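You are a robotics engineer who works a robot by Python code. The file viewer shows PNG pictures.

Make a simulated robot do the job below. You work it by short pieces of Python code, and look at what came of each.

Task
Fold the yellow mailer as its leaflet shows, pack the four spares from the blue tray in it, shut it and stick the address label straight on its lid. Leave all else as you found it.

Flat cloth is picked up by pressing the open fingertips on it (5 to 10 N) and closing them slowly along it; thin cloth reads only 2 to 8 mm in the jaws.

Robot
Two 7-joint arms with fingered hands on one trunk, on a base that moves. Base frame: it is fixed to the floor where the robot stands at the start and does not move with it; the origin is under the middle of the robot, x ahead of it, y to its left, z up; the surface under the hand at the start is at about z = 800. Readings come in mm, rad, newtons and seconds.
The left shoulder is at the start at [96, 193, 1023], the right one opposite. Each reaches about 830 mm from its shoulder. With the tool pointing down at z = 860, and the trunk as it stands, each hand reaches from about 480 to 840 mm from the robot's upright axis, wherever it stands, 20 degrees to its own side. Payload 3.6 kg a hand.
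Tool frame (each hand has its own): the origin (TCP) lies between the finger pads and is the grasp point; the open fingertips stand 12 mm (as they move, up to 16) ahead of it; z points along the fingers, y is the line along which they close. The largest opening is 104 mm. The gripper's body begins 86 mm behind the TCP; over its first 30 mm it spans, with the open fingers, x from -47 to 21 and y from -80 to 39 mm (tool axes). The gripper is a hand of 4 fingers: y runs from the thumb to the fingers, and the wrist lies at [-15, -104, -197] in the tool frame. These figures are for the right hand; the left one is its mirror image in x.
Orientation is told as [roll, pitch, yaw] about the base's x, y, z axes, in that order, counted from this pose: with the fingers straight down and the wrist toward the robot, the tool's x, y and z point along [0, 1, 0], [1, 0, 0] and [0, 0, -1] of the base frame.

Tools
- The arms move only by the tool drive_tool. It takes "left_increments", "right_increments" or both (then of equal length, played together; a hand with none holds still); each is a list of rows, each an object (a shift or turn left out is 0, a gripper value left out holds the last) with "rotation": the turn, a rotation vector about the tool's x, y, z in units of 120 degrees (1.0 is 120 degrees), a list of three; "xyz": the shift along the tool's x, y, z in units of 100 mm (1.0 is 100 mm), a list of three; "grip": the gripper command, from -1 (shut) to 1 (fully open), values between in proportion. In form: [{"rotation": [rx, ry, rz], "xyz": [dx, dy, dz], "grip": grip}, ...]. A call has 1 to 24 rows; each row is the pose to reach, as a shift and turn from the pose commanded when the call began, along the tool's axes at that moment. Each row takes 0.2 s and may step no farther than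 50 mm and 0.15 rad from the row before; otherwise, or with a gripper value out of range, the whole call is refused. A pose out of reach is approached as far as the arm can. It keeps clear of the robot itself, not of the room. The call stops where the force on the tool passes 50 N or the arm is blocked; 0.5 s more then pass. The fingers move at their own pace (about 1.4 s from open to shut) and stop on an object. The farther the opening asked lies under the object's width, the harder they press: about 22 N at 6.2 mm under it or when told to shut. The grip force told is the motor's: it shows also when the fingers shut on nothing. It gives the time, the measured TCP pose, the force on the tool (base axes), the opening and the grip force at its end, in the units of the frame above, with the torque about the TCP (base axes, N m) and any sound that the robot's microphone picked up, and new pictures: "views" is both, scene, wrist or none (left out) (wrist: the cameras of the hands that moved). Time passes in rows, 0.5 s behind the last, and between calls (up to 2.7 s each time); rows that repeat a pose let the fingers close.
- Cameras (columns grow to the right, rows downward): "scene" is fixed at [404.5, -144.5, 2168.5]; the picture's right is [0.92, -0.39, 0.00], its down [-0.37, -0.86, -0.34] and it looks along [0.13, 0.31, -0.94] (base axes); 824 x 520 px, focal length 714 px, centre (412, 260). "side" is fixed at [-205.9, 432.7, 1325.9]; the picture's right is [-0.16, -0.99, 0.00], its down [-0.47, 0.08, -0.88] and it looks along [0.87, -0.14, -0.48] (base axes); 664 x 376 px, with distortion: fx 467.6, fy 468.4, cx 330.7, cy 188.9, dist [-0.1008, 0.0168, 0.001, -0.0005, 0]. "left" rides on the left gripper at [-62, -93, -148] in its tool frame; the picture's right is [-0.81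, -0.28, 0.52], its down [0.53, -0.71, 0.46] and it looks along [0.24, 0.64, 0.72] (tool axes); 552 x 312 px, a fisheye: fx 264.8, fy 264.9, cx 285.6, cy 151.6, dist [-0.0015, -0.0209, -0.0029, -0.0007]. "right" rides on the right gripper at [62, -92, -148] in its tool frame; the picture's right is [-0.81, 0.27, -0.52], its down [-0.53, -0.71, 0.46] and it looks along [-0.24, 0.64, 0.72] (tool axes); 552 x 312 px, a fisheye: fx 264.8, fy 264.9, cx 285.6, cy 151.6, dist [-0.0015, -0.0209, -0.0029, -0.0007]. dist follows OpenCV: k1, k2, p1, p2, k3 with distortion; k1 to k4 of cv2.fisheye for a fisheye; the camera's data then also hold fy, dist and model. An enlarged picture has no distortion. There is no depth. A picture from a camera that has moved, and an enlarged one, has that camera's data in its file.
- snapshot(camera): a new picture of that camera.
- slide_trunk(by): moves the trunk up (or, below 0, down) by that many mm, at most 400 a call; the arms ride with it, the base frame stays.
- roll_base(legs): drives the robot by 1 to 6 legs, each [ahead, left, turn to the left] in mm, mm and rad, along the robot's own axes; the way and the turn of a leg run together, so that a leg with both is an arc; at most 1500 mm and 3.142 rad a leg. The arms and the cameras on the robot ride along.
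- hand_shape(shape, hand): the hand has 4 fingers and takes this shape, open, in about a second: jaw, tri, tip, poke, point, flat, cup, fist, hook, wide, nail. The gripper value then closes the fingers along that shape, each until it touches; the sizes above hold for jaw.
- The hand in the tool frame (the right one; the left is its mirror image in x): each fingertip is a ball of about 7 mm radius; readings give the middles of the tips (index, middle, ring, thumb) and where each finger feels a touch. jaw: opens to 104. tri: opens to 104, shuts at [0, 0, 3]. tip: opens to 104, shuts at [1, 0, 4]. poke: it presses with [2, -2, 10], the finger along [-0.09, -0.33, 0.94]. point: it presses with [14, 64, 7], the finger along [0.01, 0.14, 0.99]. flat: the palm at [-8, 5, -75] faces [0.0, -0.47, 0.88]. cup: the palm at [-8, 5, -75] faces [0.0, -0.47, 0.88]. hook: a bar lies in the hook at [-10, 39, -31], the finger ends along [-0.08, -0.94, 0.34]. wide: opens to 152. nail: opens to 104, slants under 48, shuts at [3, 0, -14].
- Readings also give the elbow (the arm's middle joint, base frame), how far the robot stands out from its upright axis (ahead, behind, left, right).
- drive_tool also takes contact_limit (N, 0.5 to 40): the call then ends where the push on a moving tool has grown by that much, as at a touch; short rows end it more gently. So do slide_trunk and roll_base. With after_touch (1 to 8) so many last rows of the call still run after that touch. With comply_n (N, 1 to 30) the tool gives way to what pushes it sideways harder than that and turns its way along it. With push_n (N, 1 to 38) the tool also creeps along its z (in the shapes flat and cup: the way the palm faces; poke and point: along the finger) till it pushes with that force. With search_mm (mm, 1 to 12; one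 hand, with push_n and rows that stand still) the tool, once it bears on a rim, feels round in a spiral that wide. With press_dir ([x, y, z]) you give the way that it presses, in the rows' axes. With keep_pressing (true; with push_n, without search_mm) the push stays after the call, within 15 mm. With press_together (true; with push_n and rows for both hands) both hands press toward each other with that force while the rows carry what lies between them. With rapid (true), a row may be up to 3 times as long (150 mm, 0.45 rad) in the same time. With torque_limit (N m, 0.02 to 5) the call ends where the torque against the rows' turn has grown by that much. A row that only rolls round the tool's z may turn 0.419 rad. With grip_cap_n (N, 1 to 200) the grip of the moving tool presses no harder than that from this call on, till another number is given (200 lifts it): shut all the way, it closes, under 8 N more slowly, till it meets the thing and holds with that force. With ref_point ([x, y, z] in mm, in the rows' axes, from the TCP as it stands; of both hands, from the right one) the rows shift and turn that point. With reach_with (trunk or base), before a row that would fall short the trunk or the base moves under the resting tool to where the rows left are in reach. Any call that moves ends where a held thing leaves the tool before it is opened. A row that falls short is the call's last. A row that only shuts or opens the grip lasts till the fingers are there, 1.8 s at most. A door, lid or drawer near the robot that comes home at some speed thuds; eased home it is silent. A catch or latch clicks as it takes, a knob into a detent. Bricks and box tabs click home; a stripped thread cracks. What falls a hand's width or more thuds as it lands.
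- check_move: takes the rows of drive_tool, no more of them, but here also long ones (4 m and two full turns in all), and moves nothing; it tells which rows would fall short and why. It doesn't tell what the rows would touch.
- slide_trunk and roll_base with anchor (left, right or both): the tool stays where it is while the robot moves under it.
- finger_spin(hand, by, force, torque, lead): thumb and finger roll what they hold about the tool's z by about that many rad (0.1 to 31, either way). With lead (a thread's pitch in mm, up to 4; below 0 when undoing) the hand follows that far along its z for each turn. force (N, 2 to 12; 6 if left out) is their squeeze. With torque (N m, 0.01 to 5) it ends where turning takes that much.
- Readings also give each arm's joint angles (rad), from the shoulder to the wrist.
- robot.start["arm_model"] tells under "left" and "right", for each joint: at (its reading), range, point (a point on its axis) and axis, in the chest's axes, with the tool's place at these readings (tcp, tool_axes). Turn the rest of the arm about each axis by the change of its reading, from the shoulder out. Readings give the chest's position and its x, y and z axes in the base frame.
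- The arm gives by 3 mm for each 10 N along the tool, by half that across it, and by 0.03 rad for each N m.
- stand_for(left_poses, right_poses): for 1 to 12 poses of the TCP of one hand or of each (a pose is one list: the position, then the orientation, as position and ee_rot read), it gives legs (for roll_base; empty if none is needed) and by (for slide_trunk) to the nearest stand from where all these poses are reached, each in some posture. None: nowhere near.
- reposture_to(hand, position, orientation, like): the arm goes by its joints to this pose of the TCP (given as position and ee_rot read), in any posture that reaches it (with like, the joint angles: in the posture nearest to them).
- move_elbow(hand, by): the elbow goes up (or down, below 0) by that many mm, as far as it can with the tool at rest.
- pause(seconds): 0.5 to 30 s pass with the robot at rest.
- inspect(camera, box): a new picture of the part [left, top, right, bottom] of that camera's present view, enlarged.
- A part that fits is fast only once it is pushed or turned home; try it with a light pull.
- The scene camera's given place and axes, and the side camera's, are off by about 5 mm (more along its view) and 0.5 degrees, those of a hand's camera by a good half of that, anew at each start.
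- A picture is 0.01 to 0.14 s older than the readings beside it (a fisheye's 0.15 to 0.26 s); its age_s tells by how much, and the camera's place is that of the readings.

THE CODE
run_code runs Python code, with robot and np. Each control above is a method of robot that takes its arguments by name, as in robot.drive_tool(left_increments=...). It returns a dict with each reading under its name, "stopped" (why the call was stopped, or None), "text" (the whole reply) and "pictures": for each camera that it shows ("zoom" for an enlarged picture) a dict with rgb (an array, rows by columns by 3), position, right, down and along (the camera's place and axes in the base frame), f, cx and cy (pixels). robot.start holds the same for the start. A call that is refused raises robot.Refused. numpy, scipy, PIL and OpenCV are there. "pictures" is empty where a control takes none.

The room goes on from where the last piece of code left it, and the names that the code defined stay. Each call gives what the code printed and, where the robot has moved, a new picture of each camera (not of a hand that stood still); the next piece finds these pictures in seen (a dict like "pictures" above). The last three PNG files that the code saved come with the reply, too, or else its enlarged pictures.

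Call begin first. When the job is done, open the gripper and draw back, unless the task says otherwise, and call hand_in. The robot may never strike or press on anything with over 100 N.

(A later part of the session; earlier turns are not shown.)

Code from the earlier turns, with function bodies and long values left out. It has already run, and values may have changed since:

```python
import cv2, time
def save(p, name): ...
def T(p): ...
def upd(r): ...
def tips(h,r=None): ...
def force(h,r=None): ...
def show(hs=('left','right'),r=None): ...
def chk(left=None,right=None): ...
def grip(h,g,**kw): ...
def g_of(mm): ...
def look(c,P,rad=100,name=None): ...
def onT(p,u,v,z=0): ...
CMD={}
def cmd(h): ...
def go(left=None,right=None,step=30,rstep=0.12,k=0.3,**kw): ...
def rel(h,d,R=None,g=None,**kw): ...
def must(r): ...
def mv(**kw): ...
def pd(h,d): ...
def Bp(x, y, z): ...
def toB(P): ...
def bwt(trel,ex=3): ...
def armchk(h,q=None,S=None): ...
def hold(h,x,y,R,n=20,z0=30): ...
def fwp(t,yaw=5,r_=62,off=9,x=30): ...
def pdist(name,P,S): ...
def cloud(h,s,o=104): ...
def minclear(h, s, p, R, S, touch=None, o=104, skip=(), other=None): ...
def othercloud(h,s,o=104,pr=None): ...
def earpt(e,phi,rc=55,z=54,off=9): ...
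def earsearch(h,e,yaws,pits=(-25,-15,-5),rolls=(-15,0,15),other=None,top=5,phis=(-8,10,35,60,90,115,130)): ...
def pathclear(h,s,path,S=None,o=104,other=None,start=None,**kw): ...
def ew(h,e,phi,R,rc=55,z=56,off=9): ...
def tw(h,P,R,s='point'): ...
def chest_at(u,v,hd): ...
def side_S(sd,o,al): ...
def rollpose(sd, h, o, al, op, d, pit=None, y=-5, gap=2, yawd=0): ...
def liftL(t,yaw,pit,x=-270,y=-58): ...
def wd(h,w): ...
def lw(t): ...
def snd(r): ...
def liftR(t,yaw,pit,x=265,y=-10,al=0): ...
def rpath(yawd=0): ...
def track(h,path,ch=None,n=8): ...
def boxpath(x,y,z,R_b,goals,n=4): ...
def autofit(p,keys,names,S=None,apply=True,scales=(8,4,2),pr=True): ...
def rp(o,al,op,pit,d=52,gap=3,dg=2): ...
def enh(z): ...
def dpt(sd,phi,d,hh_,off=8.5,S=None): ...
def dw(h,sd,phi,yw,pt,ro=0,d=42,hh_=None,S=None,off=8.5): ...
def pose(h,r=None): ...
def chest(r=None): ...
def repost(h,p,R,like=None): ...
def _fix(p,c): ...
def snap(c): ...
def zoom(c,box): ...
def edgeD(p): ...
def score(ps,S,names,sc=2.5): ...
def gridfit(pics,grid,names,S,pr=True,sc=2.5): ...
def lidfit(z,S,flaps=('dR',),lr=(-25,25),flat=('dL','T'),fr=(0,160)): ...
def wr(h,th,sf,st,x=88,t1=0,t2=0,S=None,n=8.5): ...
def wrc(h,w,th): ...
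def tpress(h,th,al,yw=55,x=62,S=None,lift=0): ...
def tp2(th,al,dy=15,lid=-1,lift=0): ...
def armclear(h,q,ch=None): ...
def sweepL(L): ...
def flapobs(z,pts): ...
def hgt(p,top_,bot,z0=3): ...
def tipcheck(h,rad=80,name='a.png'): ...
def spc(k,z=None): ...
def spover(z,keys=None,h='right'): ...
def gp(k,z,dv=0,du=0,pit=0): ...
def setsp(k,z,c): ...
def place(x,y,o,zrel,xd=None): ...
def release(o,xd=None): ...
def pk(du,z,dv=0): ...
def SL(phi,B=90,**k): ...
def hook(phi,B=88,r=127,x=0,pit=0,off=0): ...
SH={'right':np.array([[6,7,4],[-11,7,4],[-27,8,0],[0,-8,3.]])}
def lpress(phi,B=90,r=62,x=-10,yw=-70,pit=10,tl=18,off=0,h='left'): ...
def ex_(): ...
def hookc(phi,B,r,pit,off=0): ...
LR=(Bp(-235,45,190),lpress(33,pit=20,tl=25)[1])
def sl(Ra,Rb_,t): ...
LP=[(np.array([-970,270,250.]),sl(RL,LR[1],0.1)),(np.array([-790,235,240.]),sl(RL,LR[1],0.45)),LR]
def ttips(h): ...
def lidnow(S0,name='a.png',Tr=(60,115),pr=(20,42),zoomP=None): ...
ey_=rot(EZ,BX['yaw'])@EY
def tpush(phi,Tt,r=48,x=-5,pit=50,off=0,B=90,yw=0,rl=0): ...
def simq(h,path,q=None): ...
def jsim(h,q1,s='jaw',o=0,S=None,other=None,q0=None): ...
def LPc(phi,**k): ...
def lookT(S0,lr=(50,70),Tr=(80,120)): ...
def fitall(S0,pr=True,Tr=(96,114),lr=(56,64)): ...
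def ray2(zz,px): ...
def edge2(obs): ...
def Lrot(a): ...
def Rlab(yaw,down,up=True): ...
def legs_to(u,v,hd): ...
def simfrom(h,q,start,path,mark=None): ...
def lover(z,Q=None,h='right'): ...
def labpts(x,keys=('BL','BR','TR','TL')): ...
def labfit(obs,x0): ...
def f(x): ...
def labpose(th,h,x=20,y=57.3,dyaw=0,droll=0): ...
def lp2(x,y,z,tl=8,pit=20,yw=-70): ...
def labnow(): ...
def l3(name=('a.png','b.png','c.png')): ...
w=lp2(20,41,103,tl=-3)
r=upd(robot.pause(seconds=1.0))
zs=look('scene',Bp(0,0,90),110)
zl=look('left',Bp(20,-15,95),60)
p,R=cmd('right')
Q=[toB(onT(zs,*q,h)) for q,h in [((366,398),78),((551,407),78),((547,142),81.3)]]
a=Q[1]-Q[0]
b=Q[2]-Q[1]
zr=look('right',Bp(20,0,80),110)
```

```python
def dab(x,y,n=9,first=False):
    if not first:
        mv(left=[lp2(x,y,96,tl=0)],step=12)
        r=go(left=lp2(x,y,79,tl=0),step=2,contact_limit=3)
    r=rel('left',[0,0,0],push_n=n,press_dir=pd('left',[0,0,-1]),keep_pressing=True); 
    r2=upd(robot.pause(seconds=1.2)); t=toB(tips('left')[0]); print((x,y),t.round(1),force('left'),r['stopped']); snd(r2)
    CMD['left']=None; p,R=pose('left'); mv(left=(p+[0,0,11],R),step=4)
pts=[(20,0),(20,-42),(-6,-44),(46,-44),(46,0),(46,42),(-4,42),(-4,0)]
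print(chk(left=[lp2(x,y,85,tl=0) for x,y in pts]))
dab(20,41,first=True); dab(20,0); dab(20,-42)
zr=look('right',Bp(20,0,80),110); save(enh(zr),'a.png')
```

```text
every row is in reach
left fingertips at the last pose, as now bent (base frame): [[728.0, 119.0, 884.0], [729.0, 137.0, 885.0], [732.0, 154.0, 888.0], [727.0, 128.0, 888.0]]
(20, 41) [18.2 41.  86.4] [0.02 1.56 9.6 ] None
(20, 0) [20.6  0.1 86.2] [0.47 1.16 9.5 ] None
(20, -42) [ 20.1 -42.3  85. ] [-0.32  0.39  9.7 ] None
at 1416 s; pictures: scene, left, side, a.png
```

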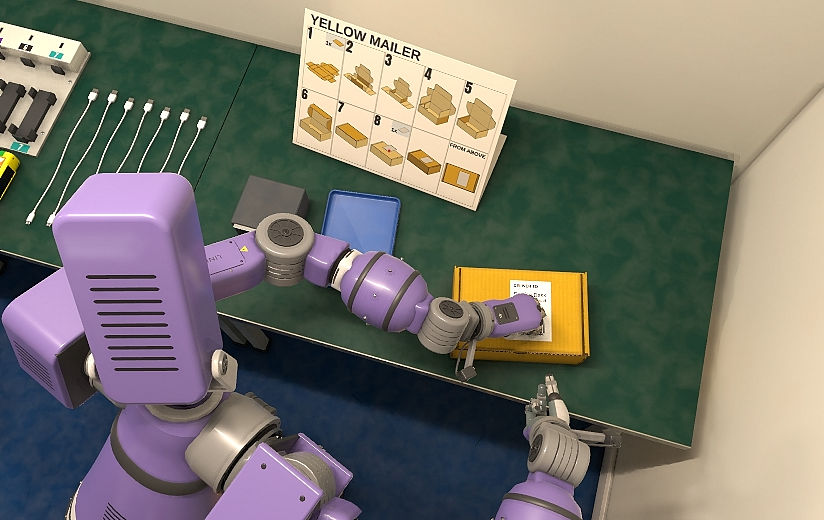

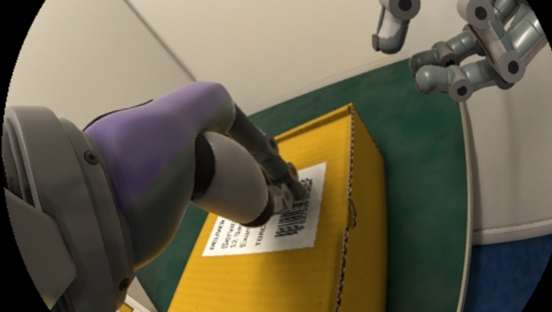

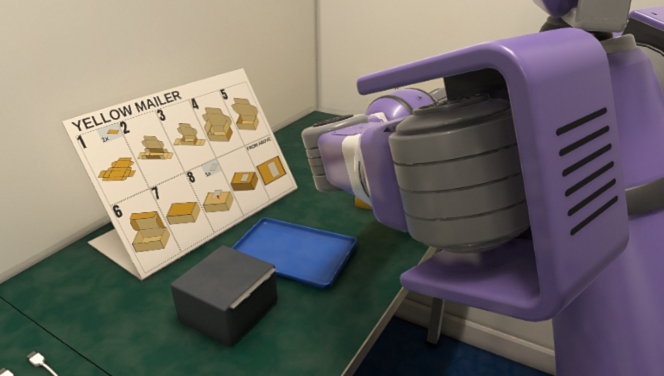

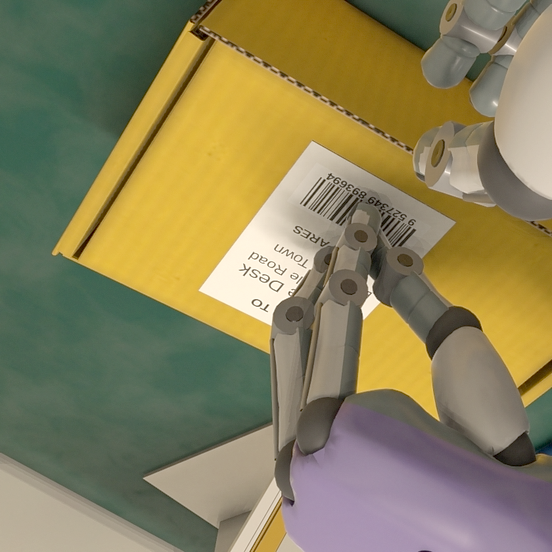

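```python
for x,y in [(-7,-46),(47,-46),(47,0),(47,44),(-7,44),(-7,0)]: dab(x,y)
mv(left=[lp2(-7,0,120,tl=0),lp2(-110,40,135,tl=0)],step=20); robot.pause(seconds=0.5)
zA=look('scene',Bp(0,0,82),110); save(zA,'a.png')
zl=look('left',Bp(20,0,80),60); save(enh(zl),'b.png')
```

```text
(-7, -46) [ -7.8 -44.5  84.3] [-0.04  1.    9.7 ] None
(47, -46) [ 48.  -46.6  84.4] [-0.24  1.87  9.6 ] None
(47, 0) [47.4 -0.2 86.4] [0.86 1.48 8.3 ] None
(47, 44) [44.8 43.9 87.2] [-0.44  0.54  9.3 ] None
(-7, 44) [-7.7 45.1 87.5] [-0.26  0.95  8.5 ] None
(-7, 0) [-8.2  1.6 85. ] [-0.9   0.94  8.3 ] None
at 1454 s; pictures: scene, left, side, a.png, b.png
```

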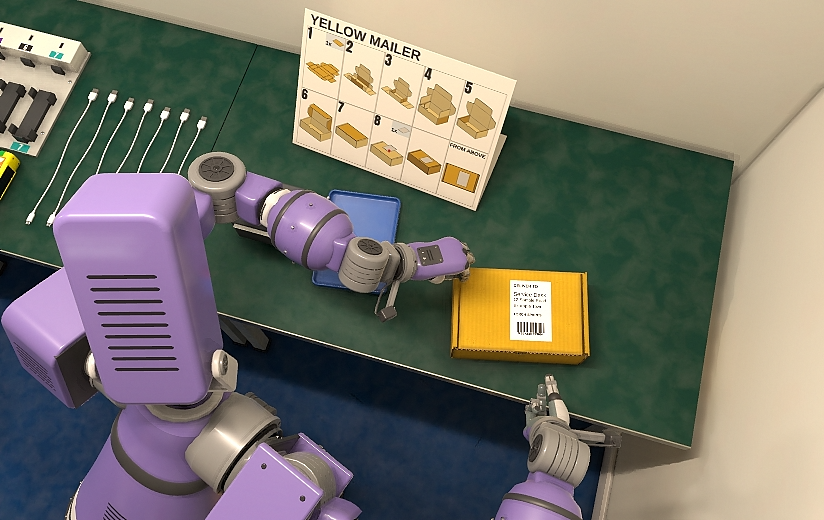

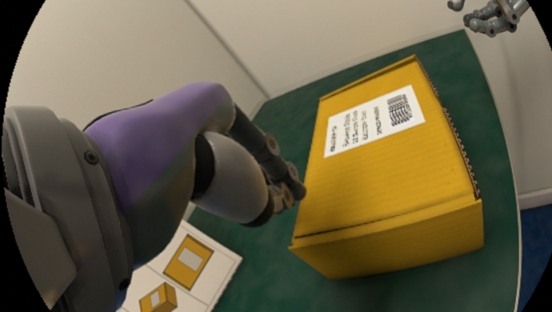

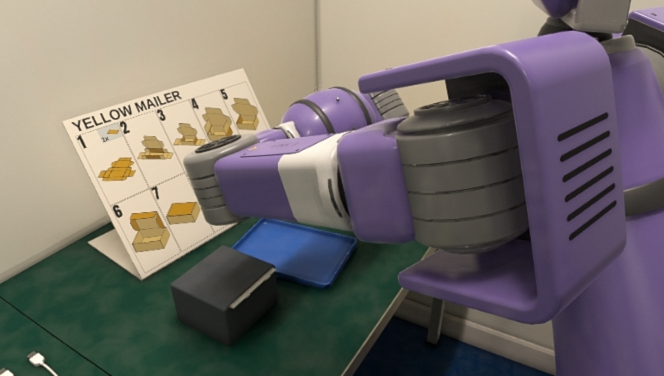

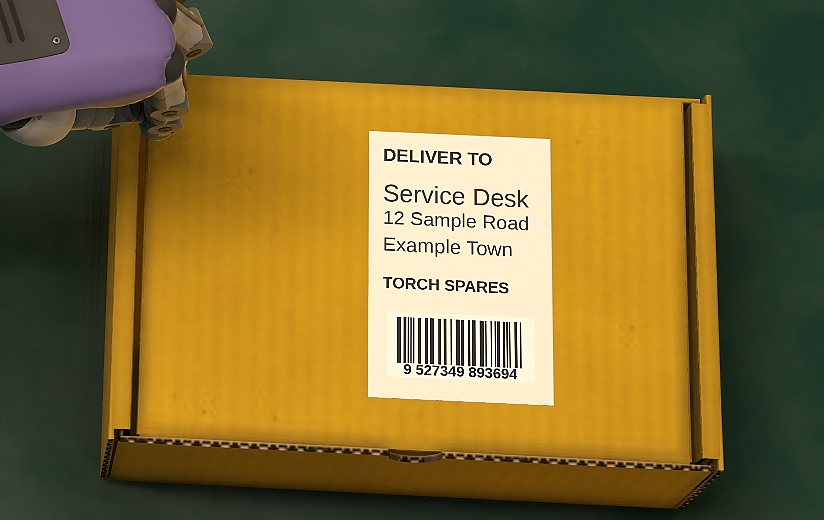

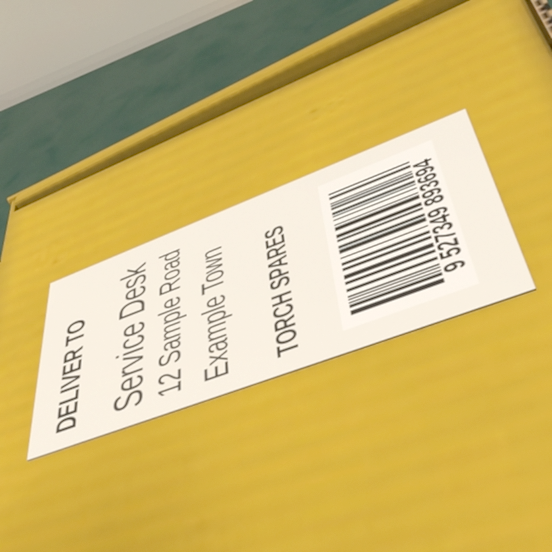

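```python
mv(left=[lp2(16,0,120,tl=0),lp2(16,0,96,tl=0)],step=20)
r=go(left=lp2(16,0,79,tl=0),step=2,contact_limit=3)
p,R=cmd('left'); r=go(left=[(p,R),(p+3*ex_(),R),(p+6*ex_(),R)],step=1,push_n=5,press_dir=pd('left',[0,0,-1])); show('left'); snd(r); print(toB(tips('left')[0]))
CMD['left']=None; p,R=pose('left'); mv(left=(p+[0,0,12],R),step=4)
mv(left=[lp2(0,0,125,tl=0),lp2(-150,50,150,tl=0)],step=20); robot.pause(seconds=0.5)
zB=look('scene',Bp(0,0,82),110); save(zB,'a.png')
def patchshift(A,B,box):
    x0,y0,x1,y1=box; a=cv2.cvtColor(A['rgb'][y0:y1,x0:x1],cv2.COLOR_RGB2GRAY).astype(np.float32); b=cv2.cvtColor(B['rgb'][y0:y1,x0:x1],cv2.COLOR_RGB2GRAY).astype(np.float32)
    return np.round(cv2.phaseCorrelate(a,b,cv2.createHanningWindow(a.shape[::-1],cv2.CV_32F))[0],2)
print('label',patchshift(zA,zB,(375,140,545,300)),patchshift(zA,zB,(375,300,550,400)),'box',patchshift(zA,zB,(650,60,760,170)),patchshift(zA,zB,(650,420,760,515)),patchshift(zA,zB,(70,400,180,510)),patchshift(zA,zB,(370,430,470,490)))
```

```text
L p [-359.73  151.74   89.1 ] z [0.29, 0.18, -0.94] y [0.79, 0.51, 0.34] F [-1.67 -0.33  6.3 ] open 0.0 gf 22.2 elb [-801.   95.  268.]
[20.6  -0.47 86.05]
label [ 0.01 -0.  ] [0.01 0.  ] box [-0.03 -0.04] [-0.02  0.01] [0.05 0.01] [0.05 0.  ]
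at 1464 s; pictures: scene, left, side, a.png
```

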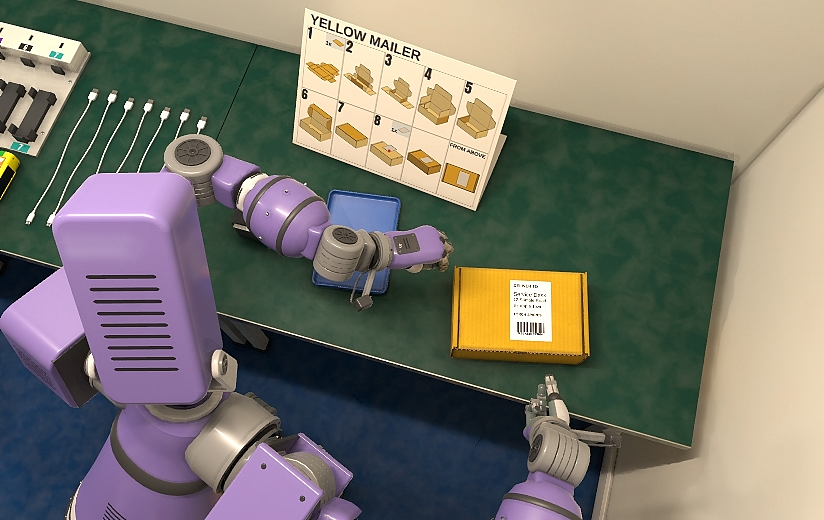

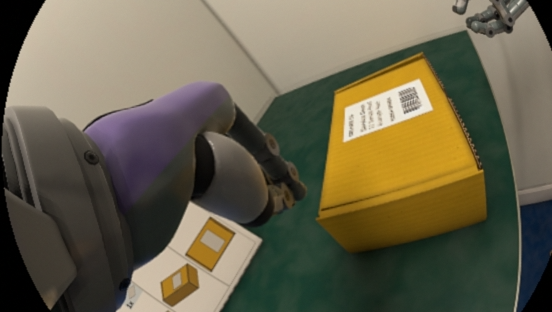

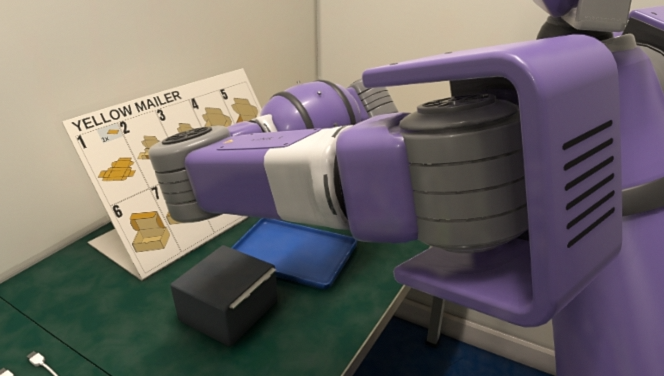

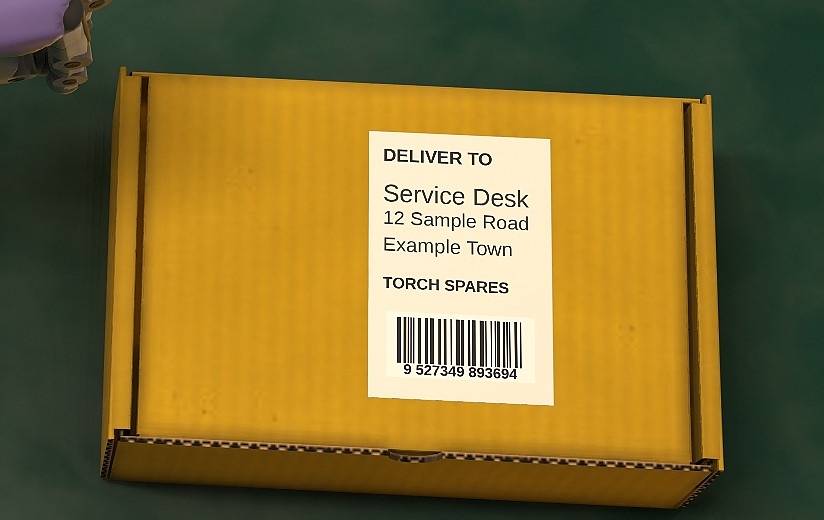

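```python
def stroke(x,y0=-49,y1=47,n=6):
    mv(left=[lp2(x,y0,97,tl=0)],step=15)
    r=go(left=lp2(x,y0,78,tl=0),step=2,contact_limit=3)
    p,R=cmd('left'); d=(y1-y0)
    r=go(left=[(p,R),(p+d*ey_+[0,0,d*0.027],R)],step=5,push_n=n,press_dir=pd('left',[0,0,-1])); print(x,toB(tips('left')[0]).round(1),force('left'),r['stopped']); snd(r)
    CMD['left']=None; p,R=pose('left'); mv(left=(p+[0,0,12],R),step=4)
mv(left=[lp2(-40,0,130,tl=0)],step=20)
stroke(20,-49,-15)
zC=look('scene',Bp(0,0,82),110); save(zC,'a.png')
print('box',patchshift(zA,zC,(650,60,760,170)),patchshift(zA,zC,(650,420,760,515)),'label',patchshift(zA,zC,(500,110,580,190)))
```

```text
20 [ 20.2 -18.3  85.1] [ 0.53 -3.18  6.1 ] None
box [-0.04 -0.05] [0.04 0.  ] label [-0.01 -0.15]
at 1472 s; pictures: scene, left, side, a.png
```

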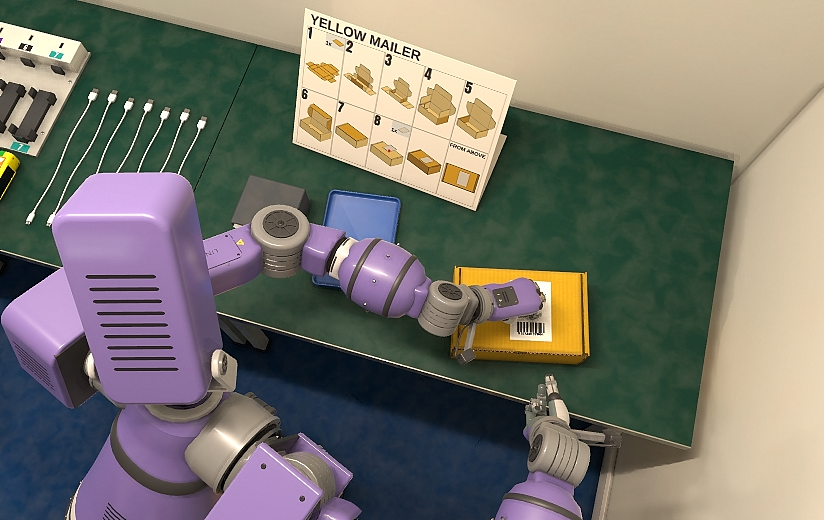

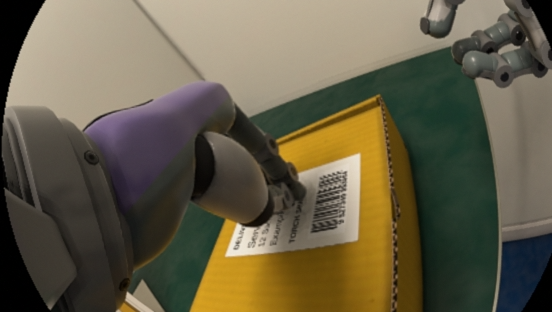

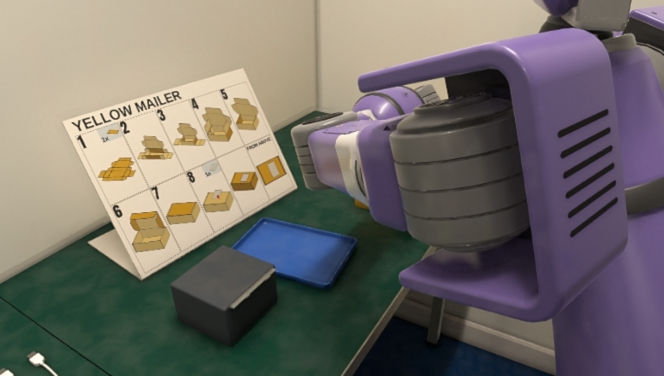

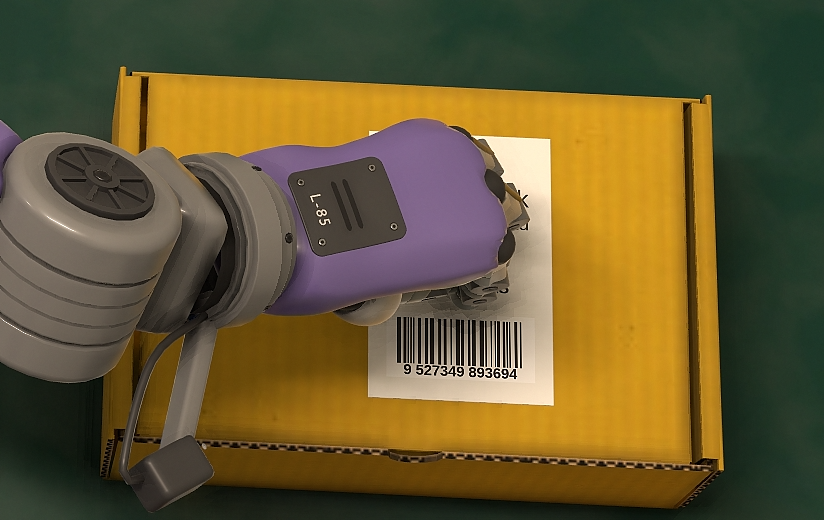

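```python
stroke(20,-18,46); stroke(-5); stroke(49)
mv(left=[lp2(40,45,130,tl=0),lp2(-150,50,170,tl=0),LR],step=20)
mv(left=[LP[1]+(1,)],step=25); grip('left',1)
p,R=cmd('right'); mv(right=[(p+[25,-45,75],R)],grip_cap_n=200); grip('right',1); show(); armchk('left'); armchk('right')
r=upd(robot.pause(seconds=15)); snd(r)
zE=look('scene',Bp(0,0,82),110); save(zE,'a.png')
print('box',patchshift(zA,zE,(650,60,760,170)),patchshift(zA,zE,(650,420,760,515)),'label',patchshift(zA,zE,(375,140,545,300)))
zr=look('right',Bp(0,-20,60),130); save(enh(zr),'b.png')
S0p=robot.start['pictures']['scene']['rgb']; now=robot.snapshot(camera='scene')['pictures']['scene']['rgb']; save(np.vstack([S0p,now]),'c.png')
```

```text
20 [19.1 45.  87.8] [ 0.14 -2.86  4.8 ] None
-5 [-5.9 47.5 87.3] [ 2.05 -2.2   6.2 ] None
49 [47.4 48.6 88.5] [ 0.83 -2.29  6.5 ] None
L p [-790.26  234.7   237.  ] z [0.21, 0.06, -0.98] y [0.29, 0.95, 0.12] F [ 0.24 -0.45  0.1 ] open 97.8 gf 0.1 elb [-1163.   125.   347.]
R p [-273.9   -39.57  216.  ] z [-0.19, 0.89, -0.42] y [0.11, -0.41, -0.91] F [-0.39 -0.32 -0.8 ] open 95.9 gf 0.1 elb [-365. -441.  343.]
  arm left [ 1.91  1.05 -1.21  2.35  0.96 -1.44  1.38] elb [-1158.   126.   350.] {}
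  arm right [ 2.39  1.87 -1.72  1.99 -1.39  1.31 -0.48] elb [-360. -441.  342.] {}
box [-0.04 -0.37] [ 0.   -0.39] label [ 0.   -0.29]
at 1531 s; pictures: scene, right, left, side, a.png, b.png, c.png
```

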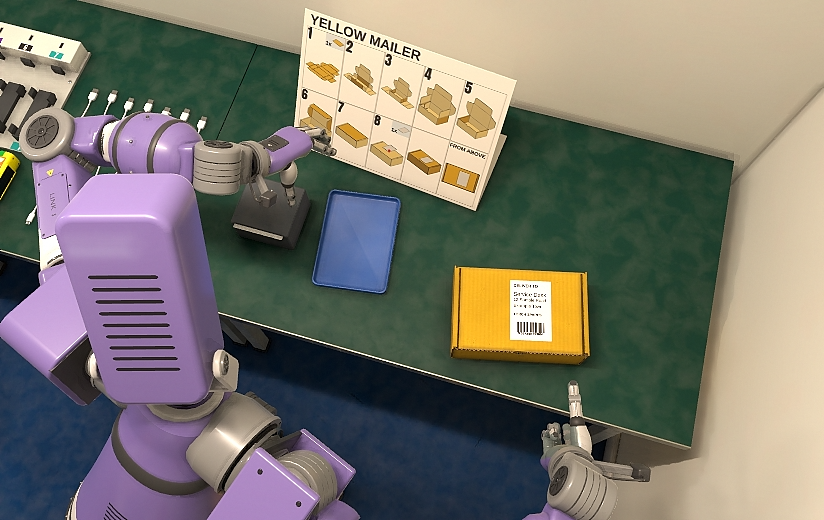

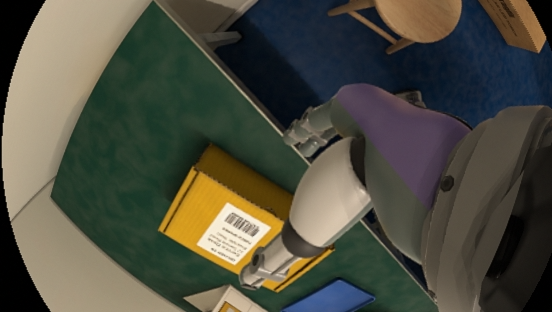

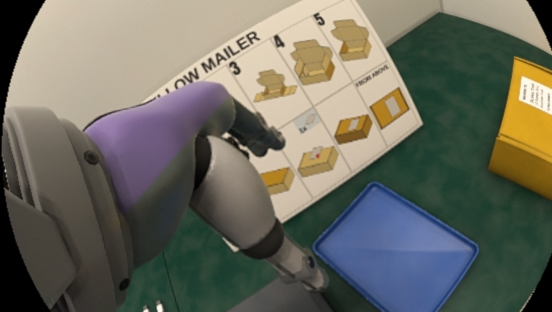

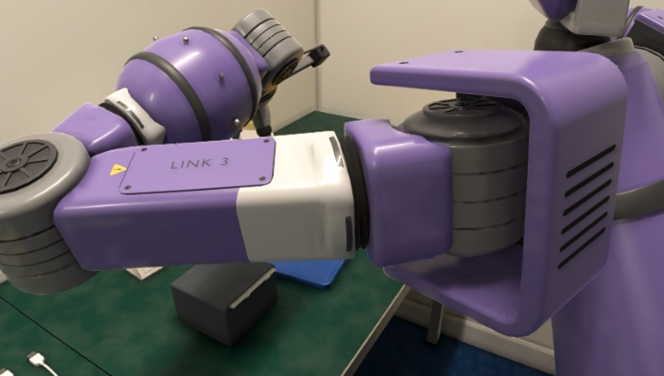

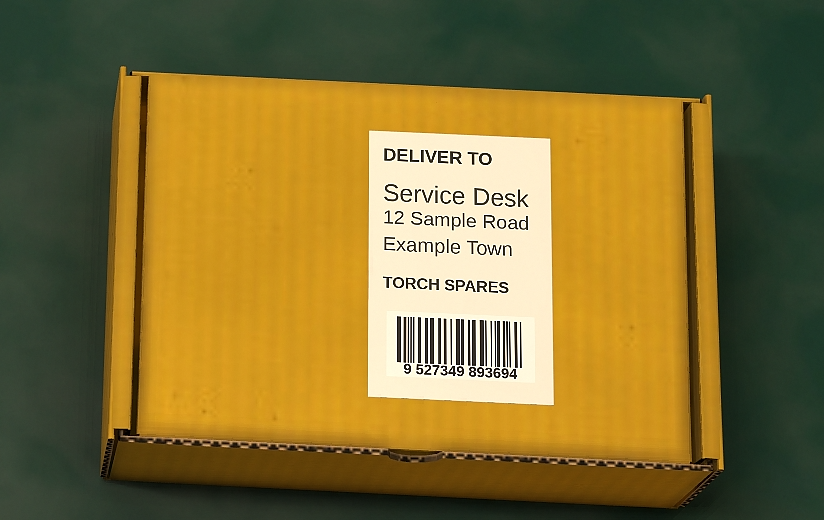

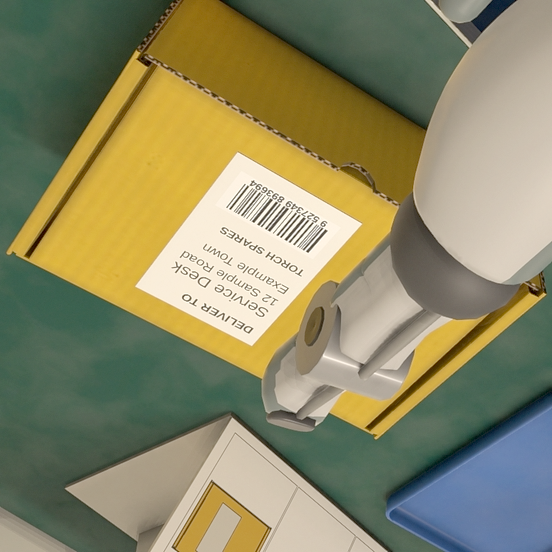

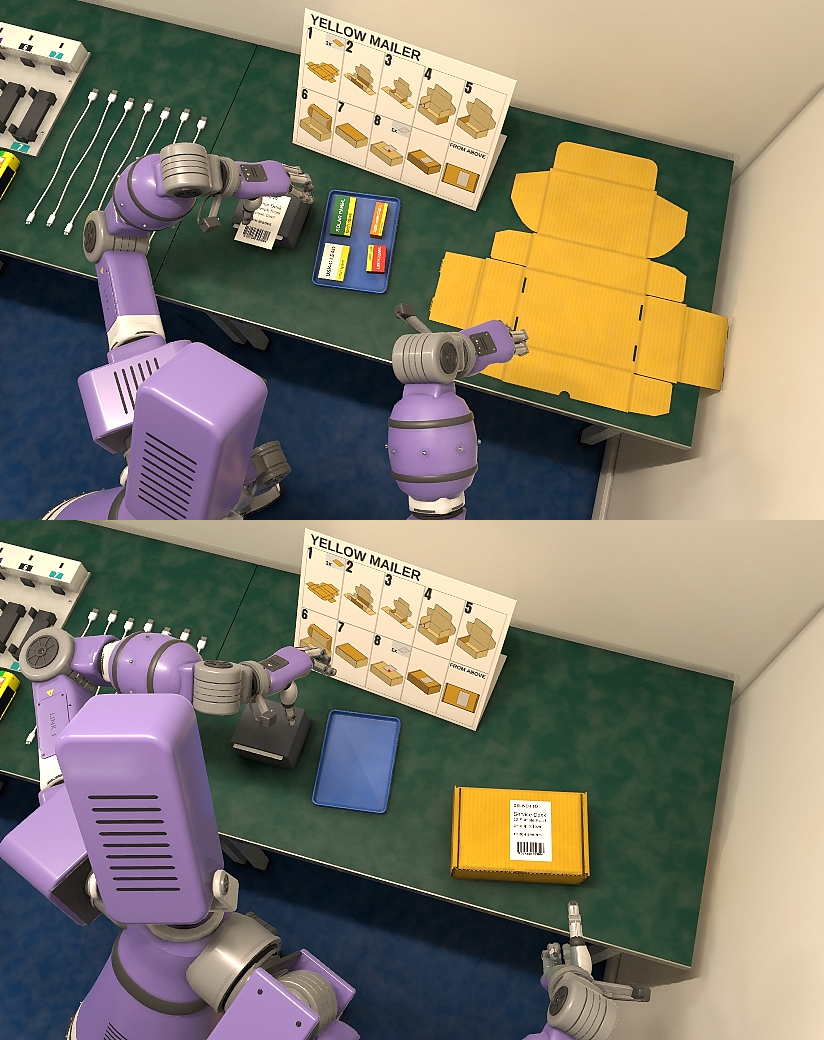

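Request:
hand_in()

```text
Handed in.
```

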